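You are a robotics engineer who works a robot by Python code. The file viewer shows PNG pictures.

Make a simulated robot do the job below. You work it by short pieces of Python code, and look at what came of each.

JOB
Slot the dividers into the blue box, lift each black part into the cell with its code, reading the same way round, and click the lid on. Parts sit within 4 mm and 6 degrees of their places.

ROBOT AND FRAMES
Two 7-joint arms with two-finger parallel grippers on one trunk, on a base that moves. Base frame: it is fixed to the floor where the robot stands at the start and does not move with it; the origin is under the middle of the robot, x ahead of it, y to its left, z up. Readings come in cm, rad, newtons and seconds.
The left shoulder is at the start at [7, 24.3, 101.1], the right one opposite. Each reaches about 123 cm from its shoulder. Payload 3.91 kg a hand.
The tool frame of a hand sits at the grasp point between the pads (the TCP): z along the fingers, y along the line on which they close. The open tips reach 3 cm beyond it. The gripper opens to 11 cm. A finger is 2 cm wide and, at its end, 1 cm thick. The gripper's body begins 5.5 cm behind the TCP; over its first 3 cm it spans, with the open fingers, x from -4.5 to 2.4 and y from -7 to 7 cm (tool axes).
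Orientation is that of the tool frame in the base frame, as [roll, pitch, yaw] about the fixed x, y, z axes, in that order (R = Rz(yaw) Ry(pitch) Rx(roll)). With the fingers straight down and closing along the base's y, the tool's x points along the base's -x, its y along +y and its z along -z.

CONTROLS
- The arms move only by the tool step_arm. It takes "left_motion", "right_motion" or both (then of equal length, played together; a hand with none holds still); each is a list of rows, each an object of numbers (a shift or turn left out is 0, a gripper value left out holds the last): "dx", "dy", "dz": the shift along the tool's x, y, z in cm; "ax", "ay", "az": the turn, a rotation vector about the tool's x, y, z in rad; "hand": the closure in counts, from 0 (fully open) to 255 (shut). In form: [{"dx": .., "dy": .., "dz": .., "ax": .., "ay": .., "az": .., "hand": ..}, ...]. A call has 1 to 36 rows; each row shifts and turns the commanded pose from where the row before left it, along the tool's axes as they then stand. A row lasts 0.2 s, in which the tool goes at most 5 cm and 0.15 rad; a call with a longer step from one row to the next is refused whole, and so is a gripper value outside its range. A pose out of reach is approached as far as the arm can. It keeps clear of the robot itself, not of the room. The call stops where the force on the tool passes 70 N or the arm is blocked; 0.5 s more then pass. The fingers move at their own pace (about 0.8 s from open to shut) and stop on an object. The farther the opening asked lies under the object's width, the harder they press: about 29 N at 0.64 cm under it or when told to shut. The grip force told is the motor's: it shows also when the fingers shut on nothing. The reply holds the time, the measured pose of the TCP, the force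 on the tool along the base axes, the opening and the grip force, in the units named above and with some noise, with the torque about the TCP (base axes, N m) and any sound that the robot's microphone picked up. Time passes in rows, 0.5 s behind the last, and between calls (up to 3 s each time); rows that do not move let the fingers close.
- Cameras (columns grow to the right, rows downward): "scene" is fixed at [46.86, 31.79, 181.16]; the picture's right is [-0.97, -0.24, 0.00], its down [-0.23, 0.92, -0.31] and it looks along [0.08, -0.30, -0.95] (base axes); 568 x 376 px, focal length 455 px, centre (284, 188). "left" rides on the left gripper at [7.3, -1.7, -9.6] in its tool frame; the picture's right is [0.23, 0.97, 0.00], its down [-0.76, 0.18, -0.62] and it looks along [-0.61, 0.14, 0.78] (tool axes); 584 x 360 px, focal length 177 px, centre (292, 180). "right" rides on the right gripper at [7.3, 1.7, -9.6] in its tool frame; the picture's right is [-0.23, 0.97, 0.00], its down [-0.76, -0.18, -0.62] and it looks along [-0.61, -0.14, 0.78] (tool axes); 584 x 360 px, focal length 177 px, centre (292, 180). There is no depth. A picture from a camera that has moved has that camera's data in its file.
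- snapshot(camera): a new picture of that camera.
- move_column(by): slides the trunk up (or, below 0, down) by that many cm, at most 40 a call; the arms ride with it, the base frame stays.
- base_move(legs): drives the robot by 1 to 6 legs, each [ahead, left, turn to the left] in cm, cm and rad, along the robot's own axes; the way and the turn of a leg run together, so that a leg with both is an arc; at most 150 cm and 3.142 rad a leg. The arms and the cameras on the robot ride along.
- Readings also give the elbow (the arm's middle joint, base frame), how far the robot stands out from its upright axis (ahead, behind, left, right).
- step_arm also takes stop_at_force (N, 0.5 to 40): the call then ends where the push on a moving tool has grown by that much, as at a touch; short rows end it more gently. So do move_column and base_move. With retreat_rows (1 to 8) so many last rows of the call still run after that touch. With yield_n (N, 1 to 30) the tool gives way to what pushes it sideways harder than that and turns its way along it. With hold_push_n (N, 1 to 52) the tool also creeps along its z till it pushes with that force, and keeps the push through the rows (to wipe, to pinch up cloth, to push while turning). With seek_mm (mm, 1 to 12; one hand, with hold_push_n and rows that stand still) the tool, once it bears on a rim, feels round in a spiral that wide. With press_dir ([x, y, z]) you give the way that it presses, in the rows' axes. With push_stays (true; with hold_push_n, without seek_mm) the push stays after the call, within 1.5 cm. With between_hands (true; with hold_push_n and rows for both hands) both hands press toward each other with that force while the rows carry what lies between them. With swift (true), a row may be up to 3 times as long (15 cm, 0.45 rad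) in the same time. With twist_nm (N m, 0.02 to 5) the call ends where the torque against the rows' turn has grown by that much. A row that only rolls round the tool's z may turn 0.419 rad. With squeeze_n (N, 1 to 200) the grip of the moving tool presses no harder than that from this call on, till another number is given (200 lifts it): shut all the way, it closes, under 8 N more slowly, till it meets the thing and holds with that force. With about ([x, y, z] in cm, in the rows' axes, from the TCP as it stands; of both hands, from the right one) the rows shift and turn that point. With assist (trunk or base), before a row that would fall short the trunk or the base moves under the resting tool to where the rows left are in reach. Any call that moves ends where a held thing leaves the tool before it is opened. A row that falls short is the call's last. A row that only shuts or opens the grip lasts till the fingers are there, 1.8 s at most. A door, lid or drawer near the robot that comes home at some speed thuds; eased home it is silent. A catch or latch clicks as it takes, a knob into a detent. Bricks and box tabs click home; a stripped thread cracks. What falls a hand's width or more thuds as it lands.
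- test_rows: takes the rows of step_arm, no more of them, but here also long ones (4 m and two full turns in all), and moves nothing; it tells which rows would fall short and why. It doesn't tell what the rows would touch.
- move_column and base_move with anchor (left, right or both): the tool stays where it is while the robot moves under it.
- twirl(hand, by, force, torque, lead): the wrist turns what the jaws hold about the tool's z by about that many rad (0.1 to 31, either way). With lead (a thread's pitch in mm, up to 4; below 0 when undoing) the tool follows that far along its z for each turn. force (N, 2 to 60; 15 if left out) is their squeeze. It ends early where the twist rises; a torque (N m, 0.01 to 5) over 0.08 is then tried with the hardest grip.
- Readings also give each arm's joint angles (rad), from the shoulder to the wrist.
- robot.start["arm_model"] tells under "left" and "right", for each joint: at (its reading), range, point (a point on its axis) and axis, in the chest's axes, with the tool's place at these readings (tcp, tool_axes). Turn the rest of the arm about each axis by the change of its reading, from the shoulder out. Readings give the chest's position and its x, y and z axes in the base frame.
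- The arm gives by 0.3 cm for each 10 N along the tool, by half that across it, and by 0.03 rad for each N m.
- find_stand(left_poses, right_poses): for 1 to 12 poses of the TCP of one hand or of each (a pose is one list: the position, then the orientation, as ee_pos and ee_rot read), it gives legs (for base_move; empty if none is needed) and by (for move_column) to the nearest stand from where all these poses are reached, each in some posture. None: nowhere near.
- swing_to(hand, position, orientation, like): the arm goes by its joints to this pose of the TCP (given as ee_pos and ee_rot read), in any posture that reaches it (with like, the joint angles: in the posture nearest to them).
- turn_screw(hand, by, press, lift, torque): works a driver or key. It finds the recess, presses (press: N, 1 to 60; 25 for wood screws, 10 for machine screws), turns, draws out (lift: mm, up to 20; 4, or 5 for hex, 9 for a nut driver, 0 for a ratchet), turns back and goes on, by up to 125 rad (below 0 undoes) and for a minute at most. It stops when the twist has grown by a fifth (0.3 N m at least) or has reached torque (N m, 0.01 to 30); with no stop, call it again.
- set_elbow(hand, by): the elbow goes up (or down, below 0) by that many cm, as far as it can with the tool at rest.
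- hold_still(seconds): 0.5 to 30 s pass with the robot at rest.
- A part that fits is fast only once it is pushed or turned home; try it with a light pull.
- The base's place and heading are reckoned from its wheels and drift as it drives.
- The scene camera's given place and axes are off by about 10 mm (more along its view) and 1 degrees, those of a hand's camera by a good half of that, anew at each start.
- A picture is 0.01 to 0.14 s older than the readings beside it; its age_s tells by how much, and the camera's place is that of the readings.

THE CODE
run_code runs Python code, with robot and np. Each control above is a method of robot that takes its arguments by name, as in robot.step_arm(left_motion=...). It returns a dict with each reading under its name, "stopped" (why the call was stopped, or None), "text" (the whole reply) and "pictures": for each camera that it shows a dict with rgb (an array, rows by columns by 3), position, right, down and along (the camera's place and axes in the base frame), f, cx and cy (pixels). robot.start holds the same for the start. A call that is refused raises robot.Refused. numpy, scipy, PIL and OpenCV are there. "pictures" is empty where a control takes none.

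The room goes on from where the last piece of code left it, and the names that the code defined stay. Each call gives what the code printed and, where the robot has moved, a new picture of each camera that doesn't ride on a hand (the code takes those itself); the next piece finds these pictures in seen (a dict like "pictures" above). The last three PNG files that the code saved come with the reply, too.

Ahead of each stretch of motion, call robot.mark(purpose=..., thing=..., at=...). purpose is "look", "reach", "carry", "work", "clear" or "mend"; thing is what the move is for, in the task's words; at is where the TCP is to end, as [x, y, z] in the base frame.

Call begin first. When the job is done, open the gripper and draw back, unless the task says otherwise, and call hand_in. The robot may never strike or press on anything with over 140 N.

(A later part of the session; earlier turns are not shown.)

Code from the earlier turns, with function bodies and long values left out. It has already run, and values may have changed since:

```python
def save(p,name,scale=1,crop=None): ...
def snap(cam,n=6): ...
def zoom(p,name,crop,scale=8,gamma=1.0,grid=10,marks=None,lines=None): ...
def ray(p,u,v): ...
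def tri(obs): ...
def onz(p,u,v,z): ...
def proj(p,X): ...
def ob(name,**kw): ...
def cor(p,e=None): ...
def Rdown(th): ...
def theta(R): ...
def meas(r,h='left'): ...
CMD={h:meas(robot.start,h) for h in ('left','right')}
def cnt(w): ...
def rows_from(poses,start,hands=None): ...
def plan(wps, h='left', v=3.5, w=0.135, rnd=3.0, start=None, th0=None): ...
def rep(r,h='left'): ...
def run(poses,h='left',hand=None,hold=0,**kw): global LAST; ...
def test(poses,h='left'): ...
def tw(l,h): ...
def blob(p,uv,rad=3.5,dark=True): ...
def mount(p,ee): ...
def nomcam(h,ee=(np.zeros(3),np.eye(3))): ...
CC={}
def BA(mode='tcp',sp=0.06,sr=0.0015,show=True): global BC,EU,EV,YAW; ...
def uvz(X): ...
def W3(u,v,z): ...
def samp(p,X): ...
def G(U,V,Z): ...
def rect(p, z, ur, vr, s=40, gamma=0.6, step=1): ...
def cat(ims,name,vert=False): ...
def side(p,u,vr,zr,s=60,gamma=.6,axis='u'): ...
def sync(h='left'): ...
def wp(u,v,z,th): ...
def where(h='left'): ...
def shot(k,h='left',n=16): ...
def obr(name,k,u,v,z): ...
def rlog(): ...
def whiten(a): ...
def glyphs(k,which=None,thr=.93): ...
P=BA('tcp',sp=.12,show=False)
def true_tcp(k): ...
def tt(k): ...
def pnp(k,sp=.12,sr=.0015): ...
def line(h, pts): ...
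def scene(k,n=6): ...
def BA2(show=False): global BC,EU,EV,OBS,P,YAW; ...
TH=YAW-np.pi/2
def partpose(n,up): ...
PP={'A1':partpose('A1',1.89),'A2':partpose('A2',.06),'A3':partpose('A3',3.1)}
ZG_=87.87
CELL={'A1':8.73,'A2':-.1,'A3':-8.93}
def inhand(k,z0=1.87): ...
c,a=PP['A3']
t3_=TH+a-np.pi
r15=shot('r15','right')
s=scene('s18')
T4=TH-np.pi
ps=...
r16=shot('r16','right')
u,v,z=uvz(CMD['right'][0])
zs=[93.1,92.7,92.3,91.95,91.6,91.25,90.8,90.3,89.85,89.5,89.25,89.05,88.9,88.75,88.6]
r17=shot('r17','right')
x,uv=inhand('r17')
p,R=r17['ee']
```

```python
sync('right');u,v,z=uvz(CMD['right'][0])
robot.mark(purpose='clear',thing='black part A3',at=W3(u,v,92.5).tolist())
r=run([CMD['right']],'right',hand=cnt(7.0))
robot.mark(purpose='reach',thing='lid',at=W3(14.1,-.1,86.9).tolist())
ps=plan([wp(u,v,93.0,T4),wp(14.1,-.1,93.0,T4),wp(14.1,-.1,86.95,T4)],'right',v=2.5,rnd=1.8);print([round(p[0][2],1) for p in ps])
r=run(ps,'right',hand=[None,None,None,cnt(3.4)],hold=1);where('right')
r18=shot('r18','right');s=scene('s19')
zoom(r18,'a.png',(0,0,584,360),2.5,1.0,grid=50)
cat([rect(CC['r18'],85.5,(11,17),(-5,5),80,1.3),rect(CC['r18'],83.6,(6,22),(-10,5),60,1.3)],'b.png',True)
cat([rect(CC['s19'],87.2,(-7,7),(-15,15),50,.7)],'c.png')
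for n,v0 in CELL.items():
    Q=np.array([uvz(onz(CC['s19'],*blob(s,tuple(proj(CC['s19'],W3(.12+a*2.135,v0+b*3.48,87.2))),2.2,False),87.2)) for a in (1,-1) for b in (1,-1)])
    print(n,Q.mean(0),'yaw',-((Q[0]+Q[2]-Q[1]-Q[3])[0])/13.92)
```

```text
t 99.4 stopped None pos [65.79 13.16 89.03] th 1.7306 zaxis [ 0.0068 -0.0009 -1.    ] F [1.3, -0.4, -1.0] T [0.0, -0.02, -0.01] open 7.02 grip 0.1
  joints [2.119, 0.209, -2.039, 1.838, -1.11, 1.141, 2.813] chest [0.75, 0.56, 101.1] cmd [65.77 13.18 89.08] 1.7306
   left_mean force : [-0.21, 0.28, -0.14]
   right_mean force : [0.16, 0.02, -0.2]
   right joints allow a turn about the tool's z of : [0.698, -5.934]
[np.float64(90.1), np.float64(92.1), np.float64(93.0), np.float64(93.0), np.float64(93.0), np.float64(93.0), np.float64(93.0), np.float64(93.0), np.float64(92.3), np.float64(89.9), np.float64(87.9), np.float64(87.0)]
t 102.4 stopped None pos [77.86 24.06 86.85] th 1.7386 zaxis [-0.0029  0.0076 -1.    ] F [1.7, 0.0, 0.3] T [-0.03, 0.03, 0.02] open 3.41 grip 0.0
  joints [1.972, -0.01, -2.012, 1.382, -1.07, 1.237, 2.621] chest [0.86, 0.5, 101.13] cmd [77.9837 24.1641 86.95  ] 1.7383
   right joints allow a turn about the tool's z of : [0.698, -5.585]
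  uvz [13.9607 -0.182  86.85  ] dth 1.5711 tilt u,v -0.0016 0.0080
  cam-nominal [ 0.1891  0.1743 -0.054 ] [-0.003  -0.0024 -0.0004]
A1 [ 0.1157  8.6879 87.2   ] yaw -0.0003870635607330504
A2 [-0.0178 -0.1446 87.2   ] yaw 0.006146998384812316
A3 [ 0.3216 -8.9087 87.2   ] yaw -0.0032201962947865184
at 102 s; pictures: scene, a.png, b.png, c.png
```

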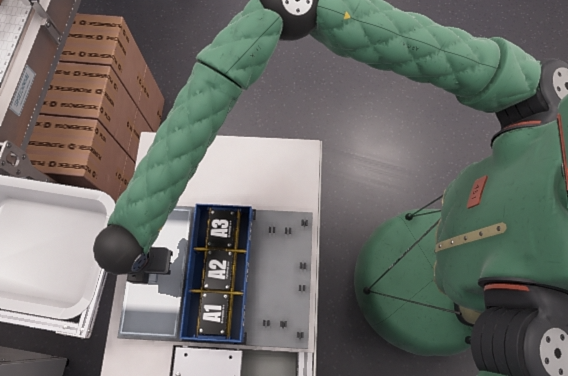

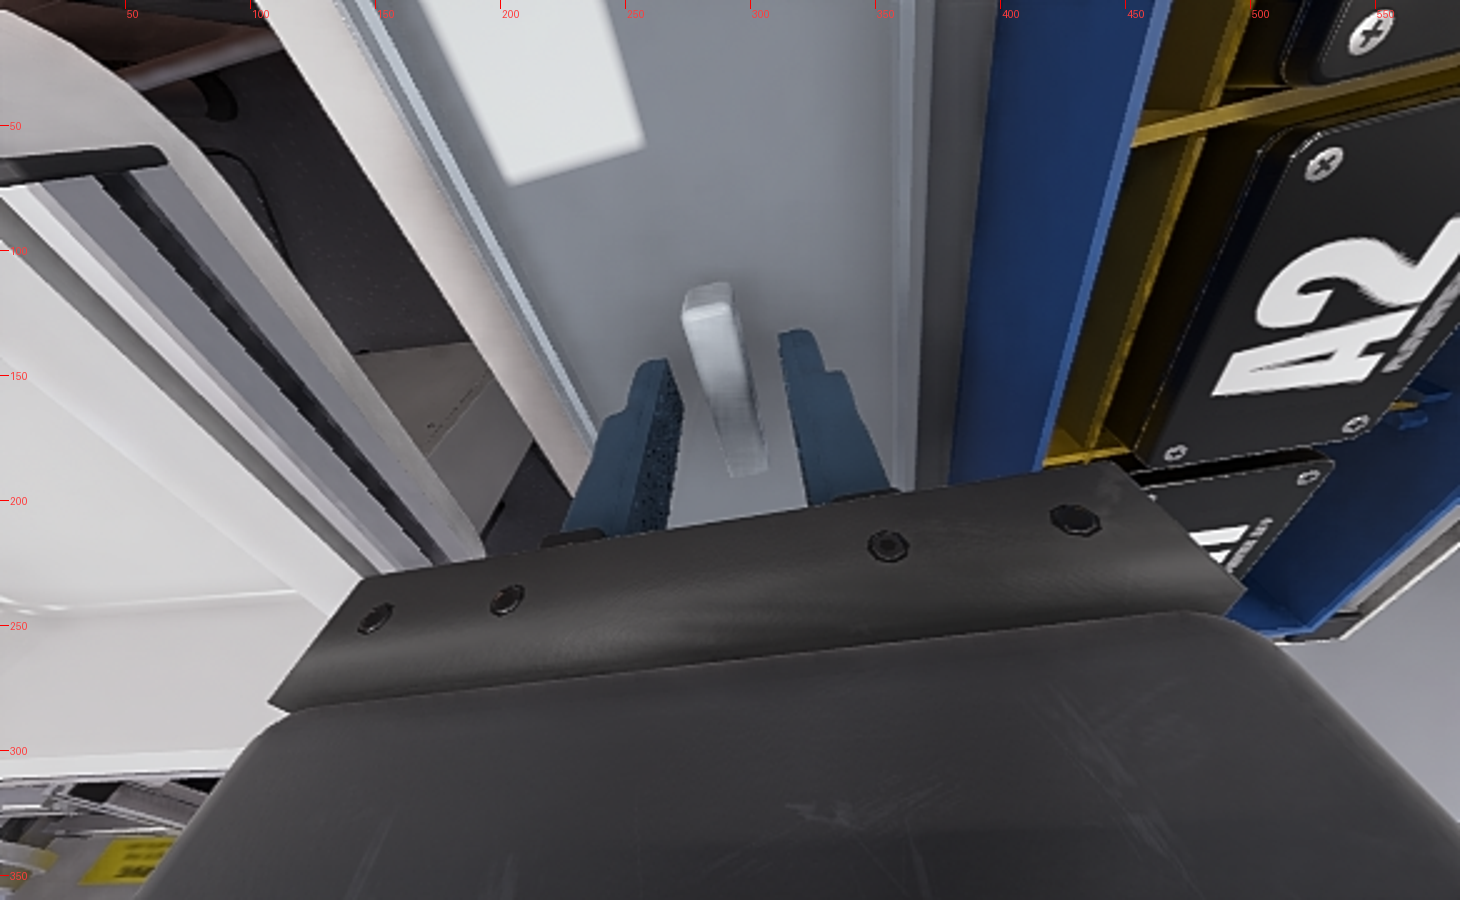

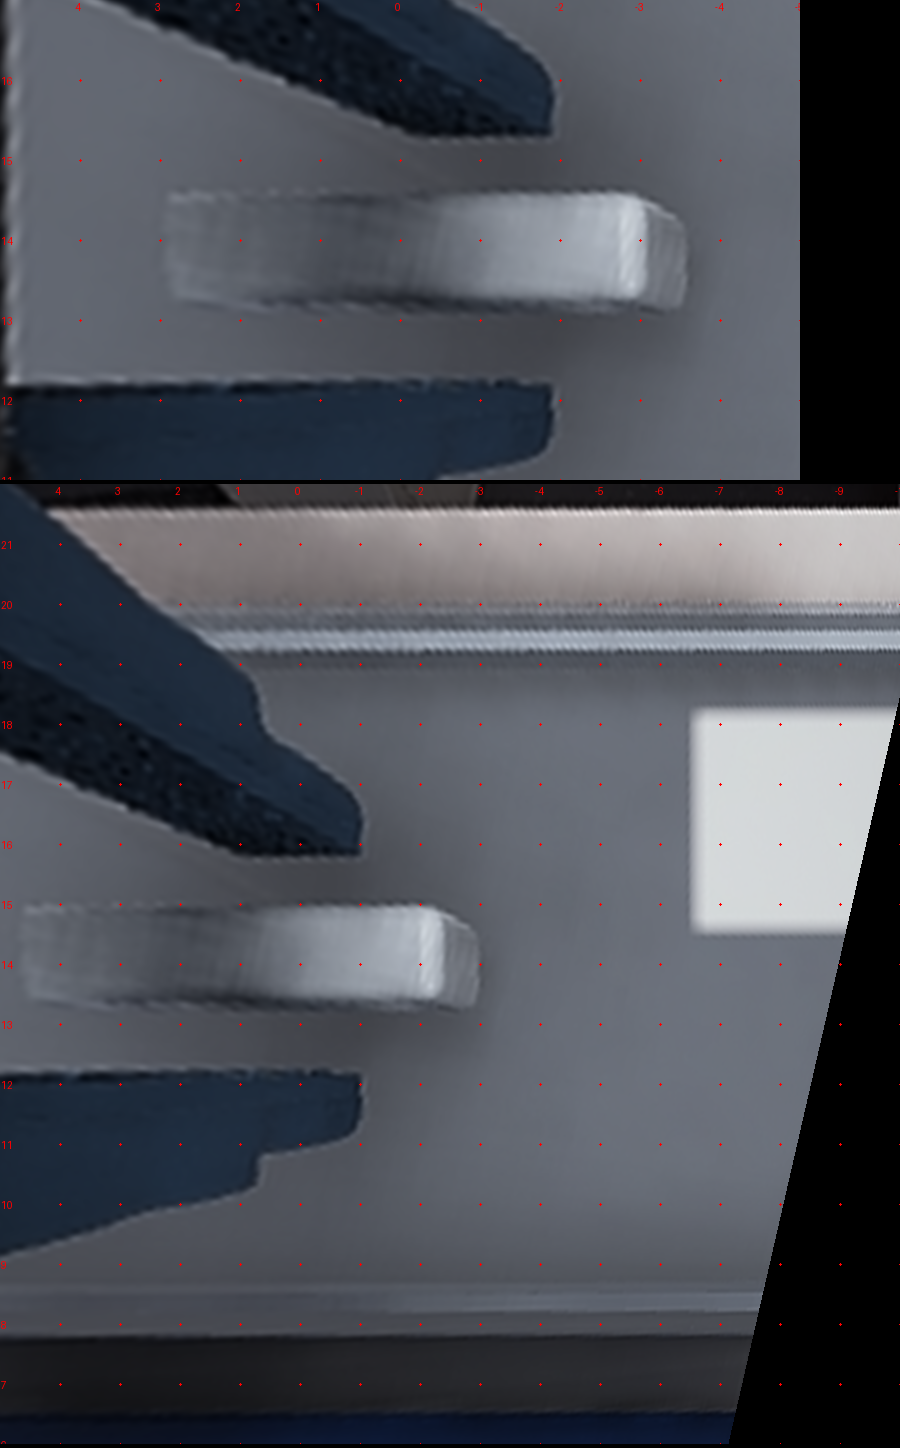

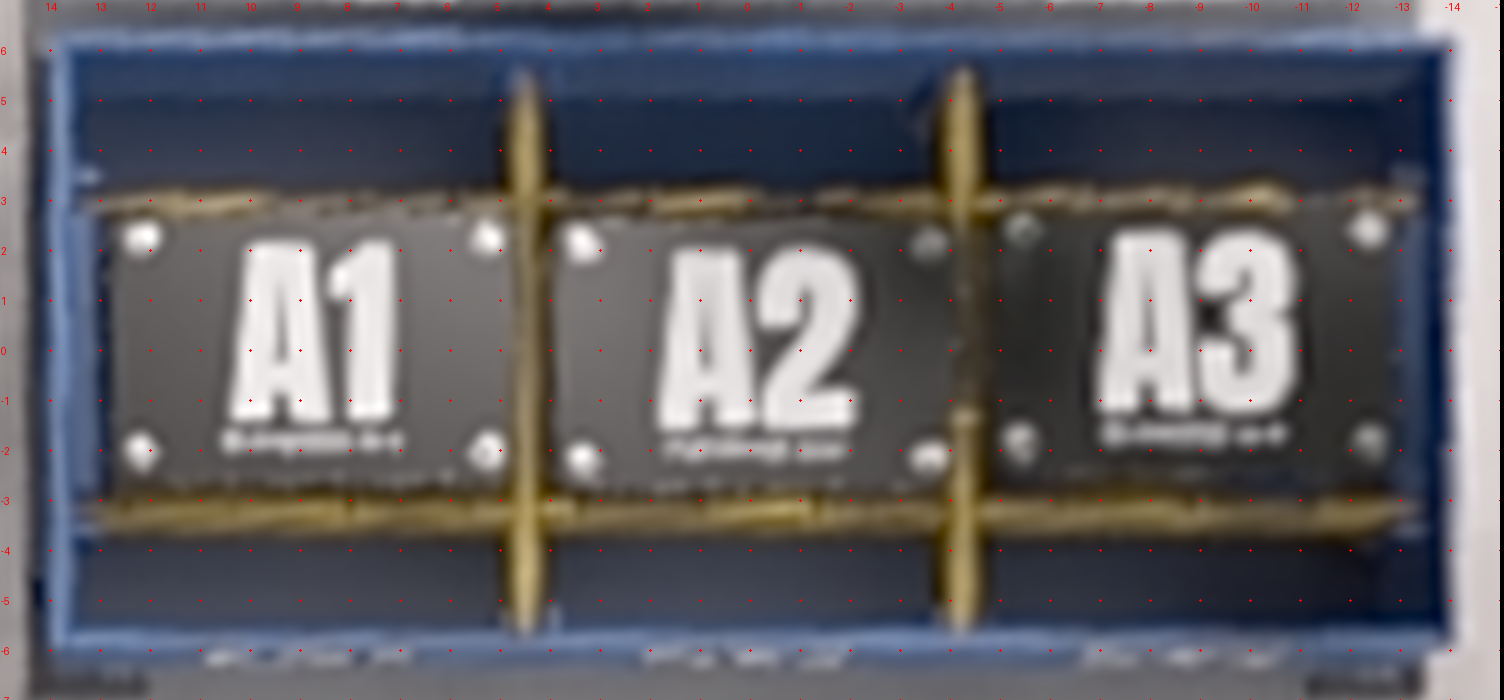

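```python
u,v,z=uvz(CMD['right'][0])
r=run(line('right',[(u,v+.05,z-.08,T4)]),'right',hand=[255]*3,hold=2);where('right')
r19=shot('r19','right',8)
robot.mark(purpose='carry',thing='lid',at=W3(.15,-.1,91.4).tolist())
r=run(plan([wp(u,v+.05,94,T4),wp(.22,v+.03,94,T4),wp(.22,v+.03,92.7,T4)],'right',v=2.2,rnd=1.0),'right',hold=1);where('right')
r20=shot('r20','right');s=scene('s20');l20=shot('l20')
zoom(r20,'a.png',(0,0,584,360),2.5,1.0,grid=50)
zoom(l20,'b.png',(40,60,280,220),6,.7)
cat([rect(CC['s20'],89.3,(-8,8),(-16,16),50,.8)],'c.png')
```

```text
t 103.6 stopped None pos [77.89 24.09 86.7 ] th 1.7386 zaxis [-0.0026  0.0056 -1.    ] F [-0.1, -1.2, 0.5] T [-0.35, -0.17, -0.06] open 1.32 grip 29.5
  joints [1.972, -0.01, -2.012, 1.381, -1.07, 1.237, 2.62] chest [0.87, 0.5, 101.13] cmd [77.9753 24.2134 86.87  ] 1.7383
   left_mean force : [-0.07, -0.14, 0.09]
   right_mean force : [-0.22, -0.15, 0.49]
   right joints allow a turn about the tool's z of : [0.698, -5.585]
  uvz [13.9953 -0.1574 86.7   ] dth 1.5711 tilt u,v -0.0016 0.0060
  cam-nominal [0.2723 0.0955 0.0813] [-0.0016 -0.0013 -0.0005]
t 106.7 stopped None pos [64.23 21.73 92.64] th 1.7386 zaxis [-0.0026  0.0056 -1.    ] F [-0.2, 0.1, -2.4] T [0.01, 0.02, 0.01] open 1.32 grip 29.1
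  joints [2.131, 0.079, -1.963, 1.728, -1.037, 1.187, 2.836] chest [0.83, 0.48, 101.1] cmd [64.293  21.8791 92.7   ] 1.7383
   right joints allow a turn about the tool's z of : [0.698, -5.934]
  uvz [ 0.133  -0.2065 92.64  ] dth 1.5711 tilt u,v -0.0016 0.0060
  cam-nominal [0.2423 0.0955 0.0113] [-0.0026 -0.0001 -0.0001]
  cam-nominal [ 0.2509  0.0602 -0.1411] [ 0.0006 -0.0005 -0.0003]
at 107 s; pictures: scene, a.png, b.png, c.png
```

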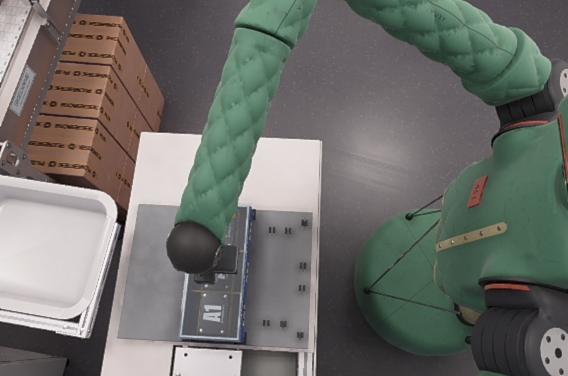

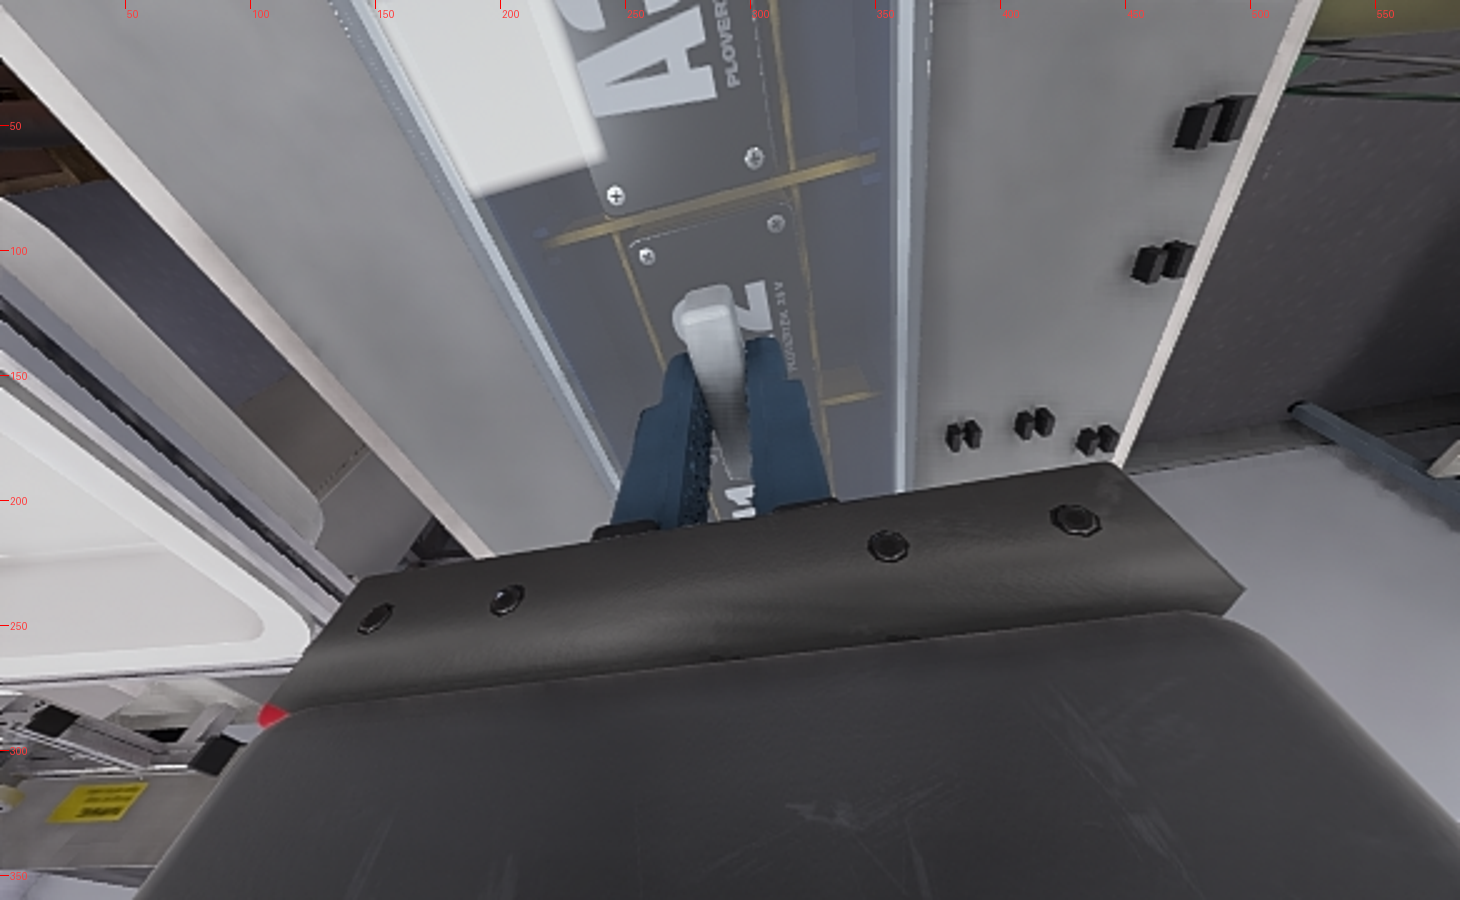

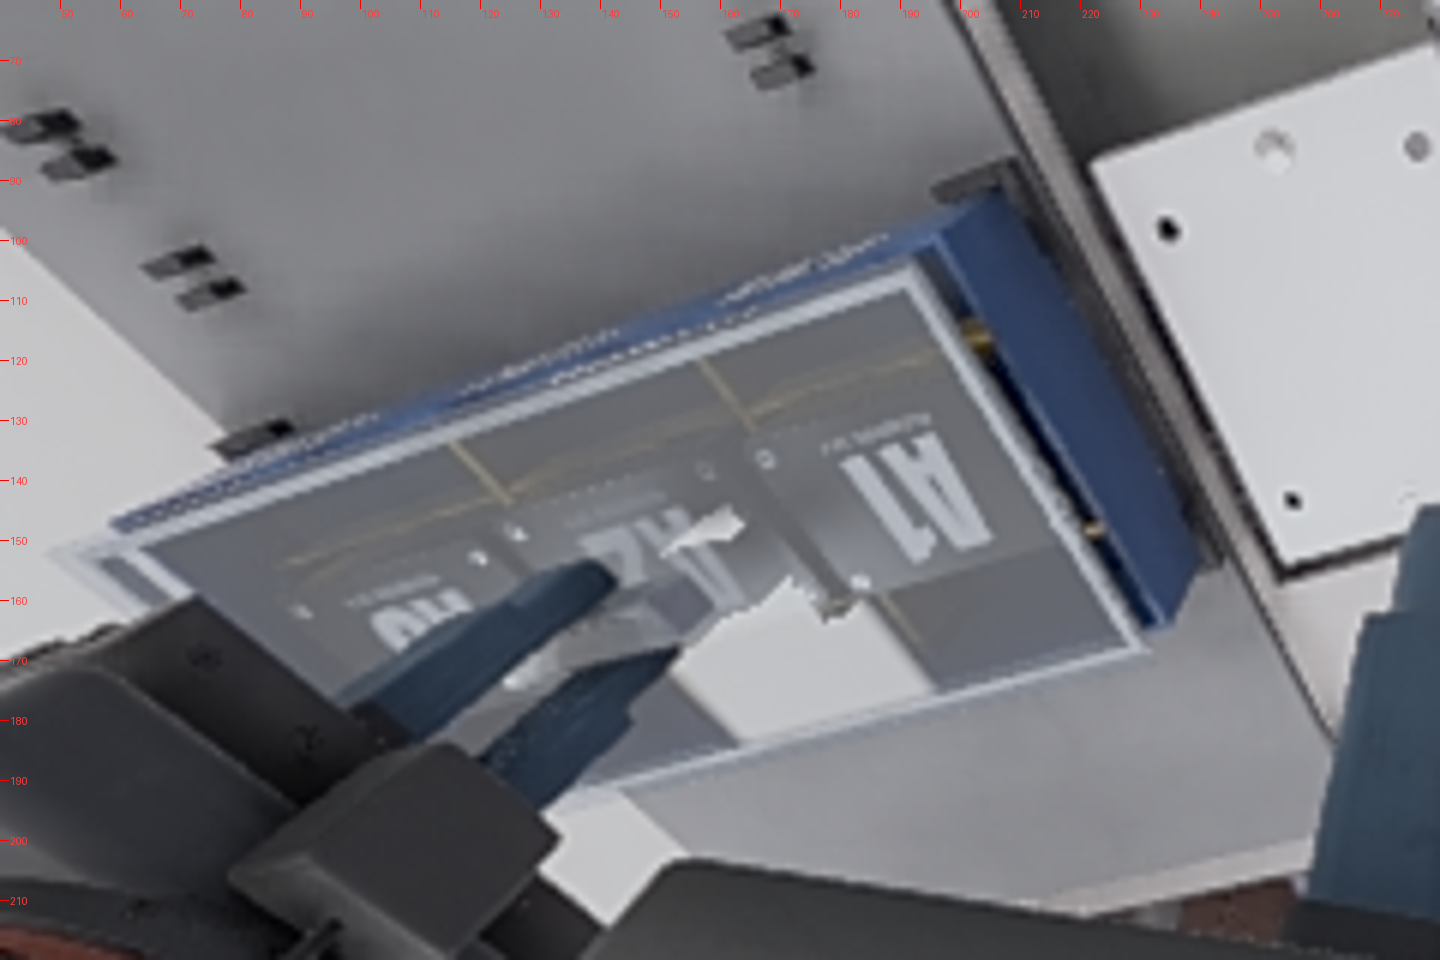

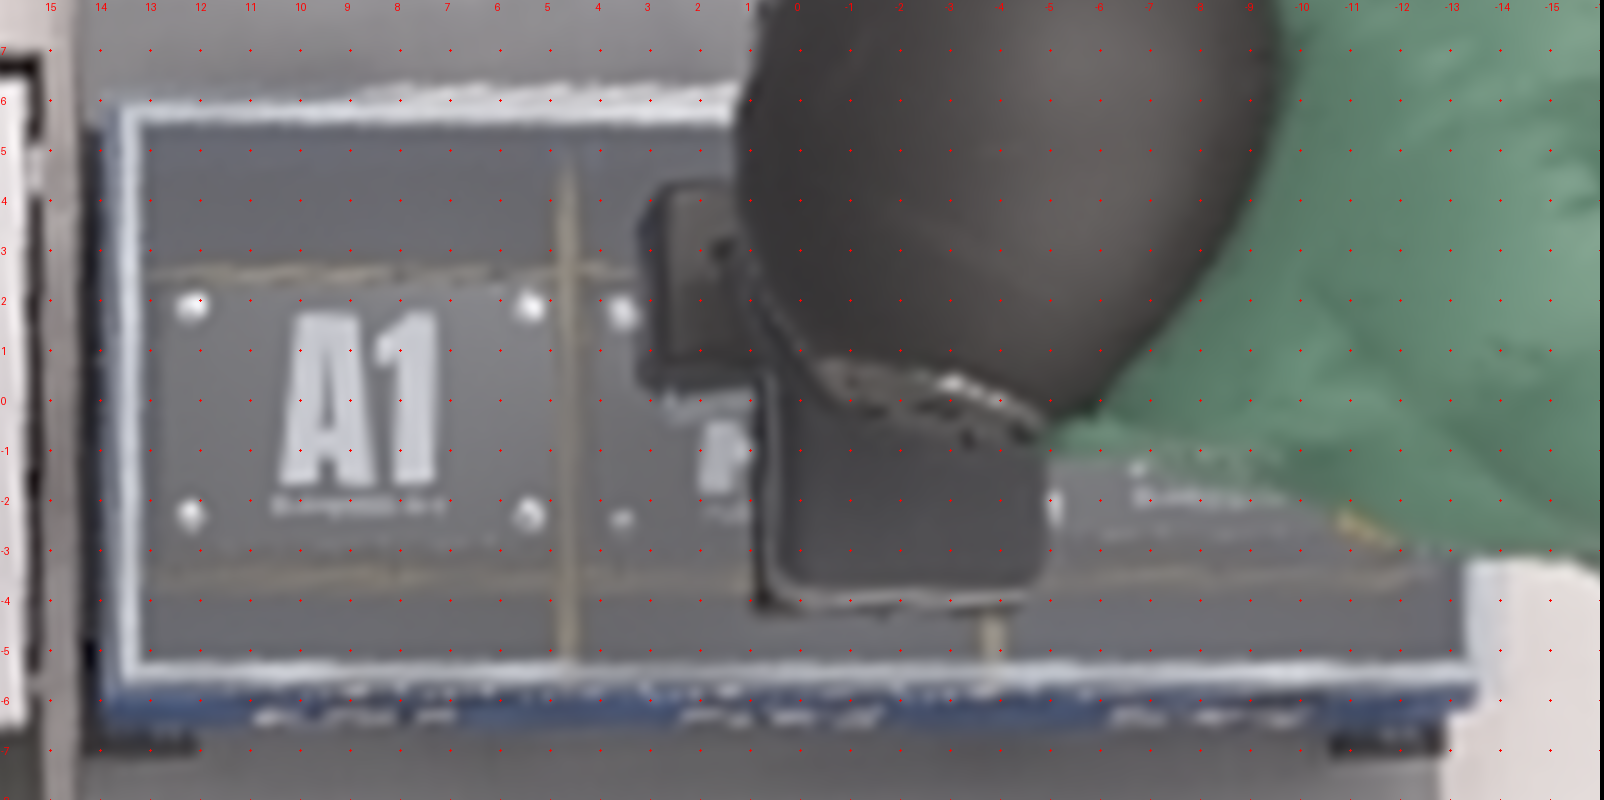

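```python
def stretch(im):
    from PIL import ImageOps
    return ImageOps.autocontrast(im,cutoff=1)
def prof_u(k,z,v0,v1,u0,u1,f=lambda a:a.mean(-1)):
    U,V=np.meshgrid(np.arange(u0,u1,.02),np.arange(v0,v1,.05),indexing='ij');a=f(samp(CC[k],G(U,V,z))).mean(1)
    w=np.clip(a-(a.max()+max(a[0],a[-1]))/2,0,None);return round(float((w*U[:,0]).sum()/w.sum()),3)
def prof_v(k,z,u0,u1,v0,v1,f=lambda a:a.mean(-1)):
    V,U=np.meshgrid(np.arange(v0,v1,.02),np.arange(u0,u1,.05),indexing='ij');a=f(samp(CC[k],G(U,V,z))).mean(1)
    w=np.clip(a-(a.max()+max(a[0],a[-1]))/2,0,None);return round(float((w*V[:,0]).sum()/w.sum()),3)
ye=lambda a:a[...,0]-a[...,2]
zl=92.64-3.27
for vv in [(-8.5,-7),(-4,-2),(0,2)]: print('lip',vv,prof_u('r20',zl,*vv,4.9,6.3),prof_u('r20',zl,*vv,-6,-4.8))
print('long',prof_u('r20',85.64,-3.8,-1,2.8,3.8,ye),prof_u('r20',85.64,-9,-5.2,-3.5,-2.5,ye),prof_u('r20',85.64,-3.5,0,-3.5,-2.5,ye))
print('short',prof_v('r20',85.64,3.6,5,-5.3,-3.7,ye),prof_v('r20',85.64,-5,-3.4,-5.3,-3.7,ye))
print('scene lid now',[prof_u('s20',89.35,*vv,-6.2,-4.7) for vv in [(9,12),(-2,2),(-12,-9)]],prof_u('s20',89.35,10,12.5,5,6.6),prof_v('s20',89.35,-4.5,-1,12.7,14.1),prof_v('s20',89.35,1,4.5,12.7,14.1))
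print('scene lid before',prof_u('s18',83.58,10,12.5,7.7,9.1),prof_u('s18',83.58,10,12.5,18.8,20.2),prof_u('s18',83.58,-12.8,-11.3,7.7,9.1),prof_u('s18',83.58,-12.8,-11.3,18.8,20.0),prof_v('s18',83.58,10,18,12.7,14.1),prof_v('s18',83.58,10,18,-14.1,-12.7))
print('scene rim',[prof_u('s19',87.79,*vv,-6.5,-5.1) for vv in [(11,13),(3,6),(-6,-3),(-13,-11.5)]],[prof_u('s19',87.79,*vv,5.4,6.7) for vv in [(9,12),(-2,2),(-12,-9)]],prof_v('s19',87.79,3.9,5.4,13.2,14.5),prof_v('s19',87.79,-5.2,-3.9,13.2,14.5))
cat([rect(CC['r20'],zl,(-7,7),(-10,5),60,1.2),rect(CC['r20'],85.64,(-7,7),(-7,6),60,1.0)],'a.png')
cat([rect(CC['r20'],zl+1.9,(-2,2),(-5,5),90,1.2)],'b.png')
```

```text
lip (-8.5, -7) 5.253 -5.425
lip (-4, -2) 5.675 -5.447
lip (0, 2) 5.673 -5.461
long 3.235 -3.065 -3.114
short -4.492 -4.514
scene lid now [-5.446, -5.461, -5.463] 5.757 13.409 13.408
scene lid before 8.34 19.515 8.308 19.5 13.429 -13.53
scene rim [-5.883, -5.89, -5.875, -5.93] [6.095, 6.086, 6.135] 13.791 13.78
at 107 s; pictures: a.png, b.png
```

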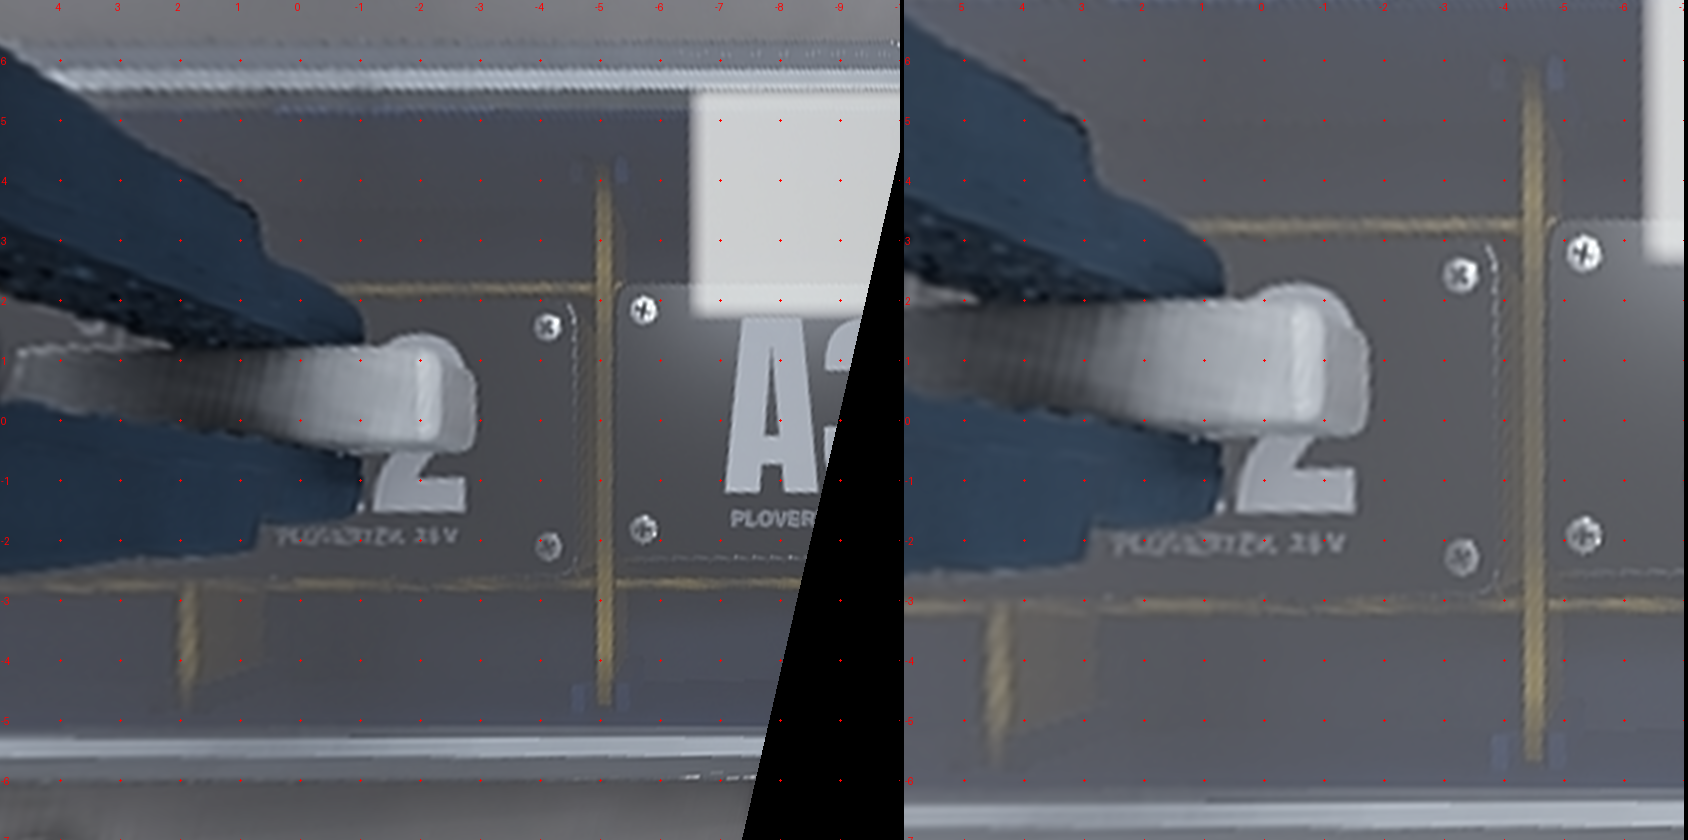

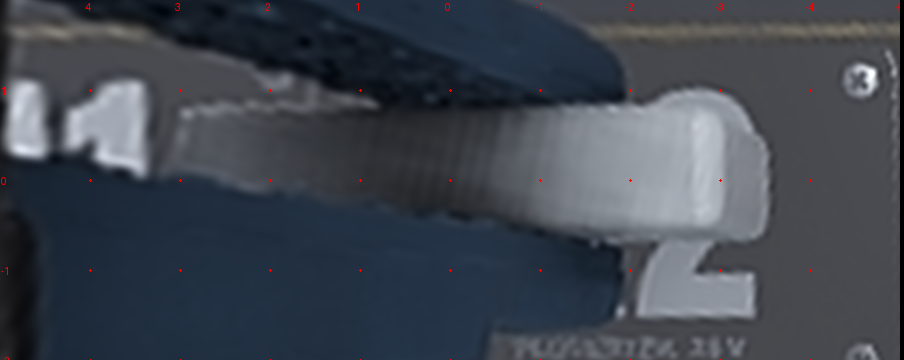

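```python
u,v,z=uvz(CMD['right'][0])
zs=[92.45,92.2,92.0,91.8,91.6,91.45,91.3,91.15,91.0,90.85]
r=run(line('right',[(u-.04,v-.03,z,T4) for z in zs]),'right',stop_at_force=8);where('right')
print(r['text'][-400:])
r21=shot('r21','right');s=scene('s21');l21=shot('l21')
zoom(r21,'a.png',(0,0,584,360),2.5,1.0,grid=50)
zoom(l21,'b.png',(40,60,280,220),6,.7)
zl=uvz(r21['ee'][0])[2]-3.27
print('scene lid now',zl,[prof_u('s21',zl,*vv,-6.2,-4.7) for vv in [(9,12),(-2,2),(-12,-9)]],prof_u('s21',zl,10,12.5,5,6.6),prof_v('s21',zl,-4.5,-1,12.7,14.1),prof_v('s21',zl,1,4.5,12.7,14.1))
```

```text
t 109.5 stopped stopped in row 10 (right hand): the force on the tool changed by as much as was asked; the commanded pose now lies on the row's line, as far along as the tool got pos [64.21 21.89 91.27] th 1.7386 zaxis [-0.0026  0.0056 -1.    ] F [-0.9, 0.6, -0.3] T [0.0, -0.03, 0.0] open 1.32 grip 29.3
  joints [2.119, 0.075, -1.976, 1.733, -1.051, 1.171, 2.843] chest [0.83, 0.49, 101.09] cmd [64.21 21.89 91.27] 1.7386
   right joints allow a turn about the tool's z of : [0.524, -5.934]
   stopped in row 10 (right hand) : the force on the tool changed by as much as was asked; the commanded pose now lies on the row's line, as far along as the tool got
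  uvz [ 0.14   -0.0455 91.27  ] dth 1.5711 tilt u,v -0.0016 0.0060

trunk travel left (down, up): [-45.8, 48.2]
robot x, y, heading: [-0.25, 0.17, -0.004]
stands out: [70.2, 27.0, 85.4, 32.4]
chest position: [0.83, 0.49, 101.09]
chest axes: [[1.0, 0.0, -0.0082], [0.0, 1.0, -0.005], [0.0082, 0.005, 1.0]]
stopped in row 10 (right hand): the force on the tool changed by as much as was asked; the commanded pose now lies on the row's line, as far along as the tool got
  cam-nominal [ 0.2823 -0.1145 -0.0087] [-0.0012 -0.0014 -0.0007]
  cam-nominal [ 0.2609  0.0502 -0.1411] [ 0.0005 -0.0003 -0.0002]
scene lid now 88.0 [-5.467, -5.477, -5.489] 5.744 13.394 13.393
at 109 s; pictures: scene, a.png, b.png
```

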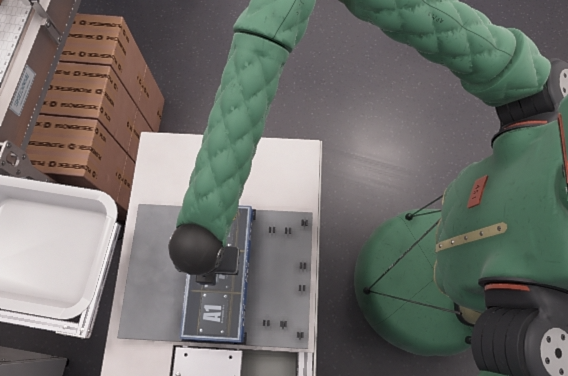

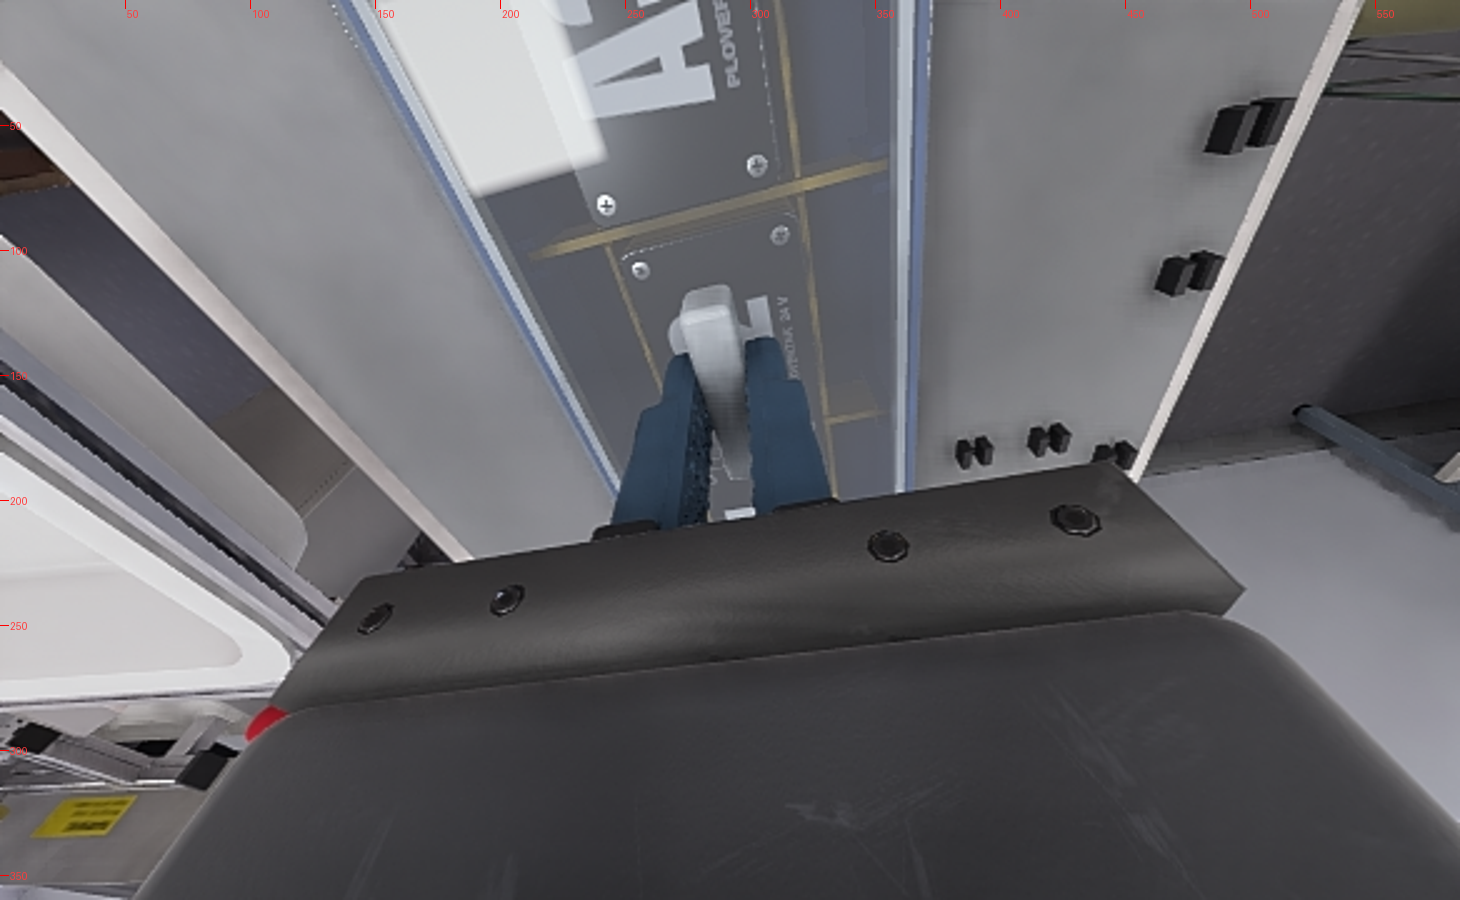

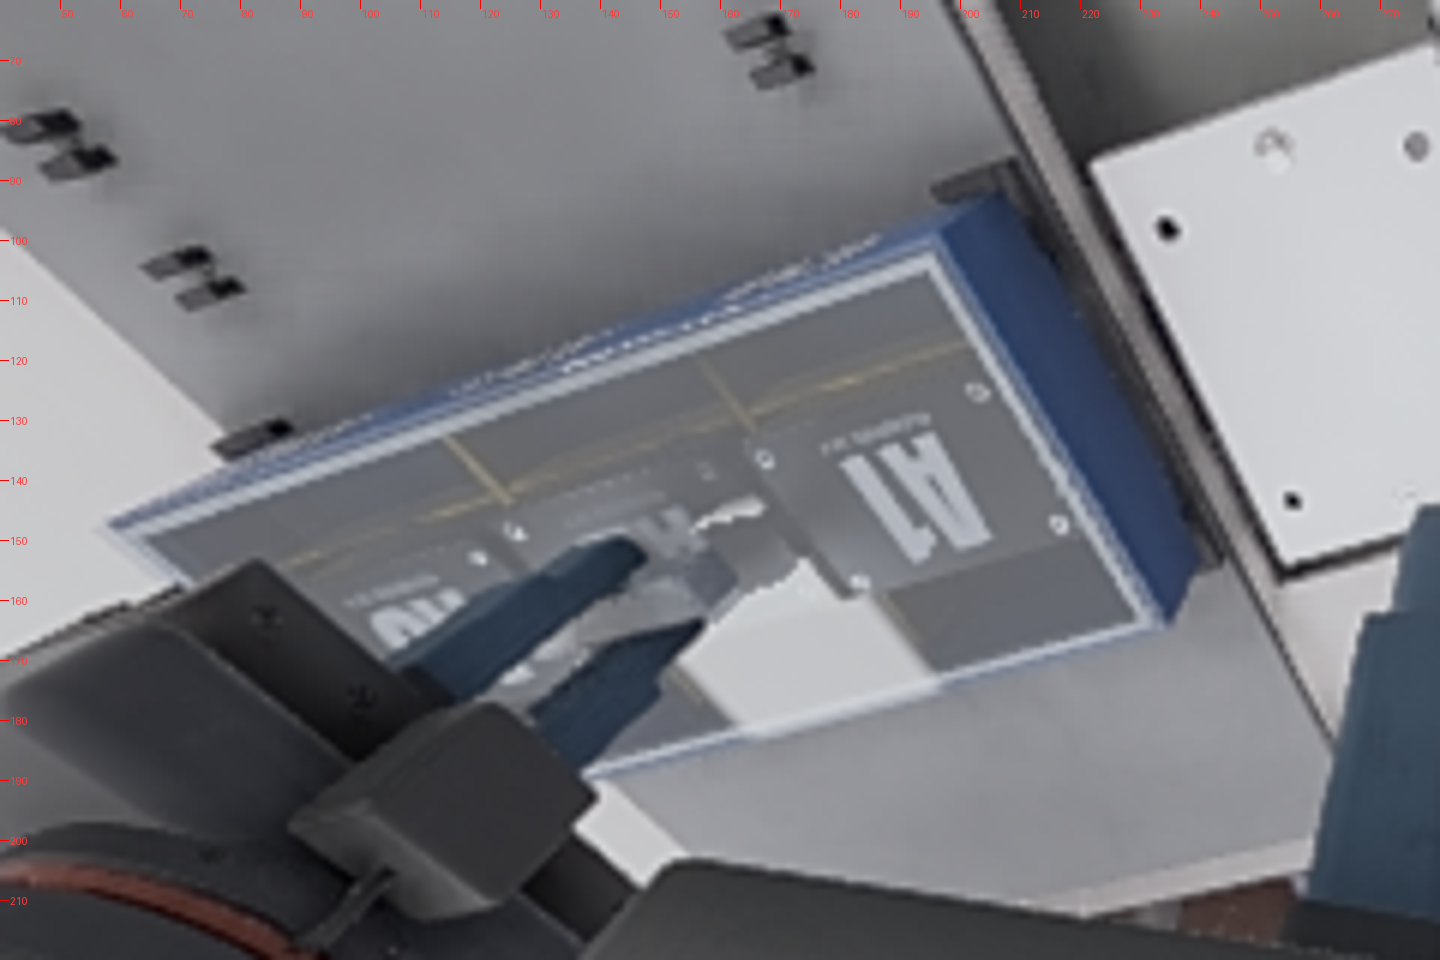

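```python
sync('right')
robot.mark(purpose='work',thing='lid',at=(CMD['right'][0]-[0,0,.2]).tolist())
r=run([CMD['right']]*8,'right',hold_push_n=35);where('right')
print(r['text'])
r22=shot('r22','right');l22=shot('l22')
zoom(r22,'a.png',(0,0,584,360),2.5,1.0,grid=50)
zoom(l22,'b.png',(40,60,280,220),6,.7)
```

```text
t 111.2 stopped None pos [64.37 21.77 91.19] th 1.7386 zaxis [-0.0019  0.0078 -1.    ] F [-4.0, -2.0, 33.7] T [0.08, 0.02, 0.1] open 1.32 grip 28.5
  joints [2.114, 0.072, -1.977, 1.728, -1.052, 1.169, 2.841] chest [0.59, 0.44, 101.21] cmd [64.21 21.89 91.27] 1.7386
   left_mean force : [0.05, -0.2, -0.19]
   right_mean force : [-1.52, -1.78, 26.84]
   right joints allow a turn about the tool's z of : [0.524, -5.934]
   heard : snap
  uvz [ 0.2777 -0.1905 91.19  ] dth 1.5711 tilt u,v -0.0006 0.0080
clock: 111.2
left_ee_pos: [58.08, 48.76, 106.34]
left_ee_rot: [3.138, -0.001, 2.789]
left_contact_force: [-0.1, 0.1, -1.0]
left_mean force: [0.05, -0.2, -0.19]
left_torque: [0.0, 0.01, -0.01]
left_opening: 1.42
left_grasp_force: 0.1
left_joint angles: [1.976, 1.363, -1.517, 2.033, 1.85, -1.932, 0.37]
left_elbow: [20.4, 76.46, 107.16]
right_ee_pos: [64.37, 21.77, 91.19]
right_ee_rot: [3.141, 0.008, -1.403]
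right_contact_force: [-4.0, -2.0, 33.7]
right_mean force: [-1.52, -1.78, 26.84]
right_torque: [0.08, 0.02, 0.1]
right_opening: 1.32
right_grasp_force: 28.5
right_joint angles: [2.114, 0.072, -1.977, 1.728, -1.052, 1.169, 2.841]
right_elbow: [54.29, -24.78, 127.95]
right joints allow a turn about the tool's z of: [0.524, -5.934]
trunk travel left (down, up): [-45.8, 48.2]
robot x, y, heading: [-0.25, 0.17, -0.004]
stands out: [70.2, 27.0, 85.2, 32.4]
chest position: [0.59, 0.44, 101.21]
chest axes: [[1.0, 0.0, -0.0053], [0.0, 1.0, -0.0038], [0.0053, 0.0038, 1.0]]
heard: snap
  cam-nominal [ 0.0186  0.0059 -0.0423] [-0.003  -0.0013 -0.0014]
  cam-nominal [ 0.2509  0.0502 -0.1411] [ 0.0005 -0.0006 -0.0002]
at 111 s; pictures: scene, a.png, b.png
```

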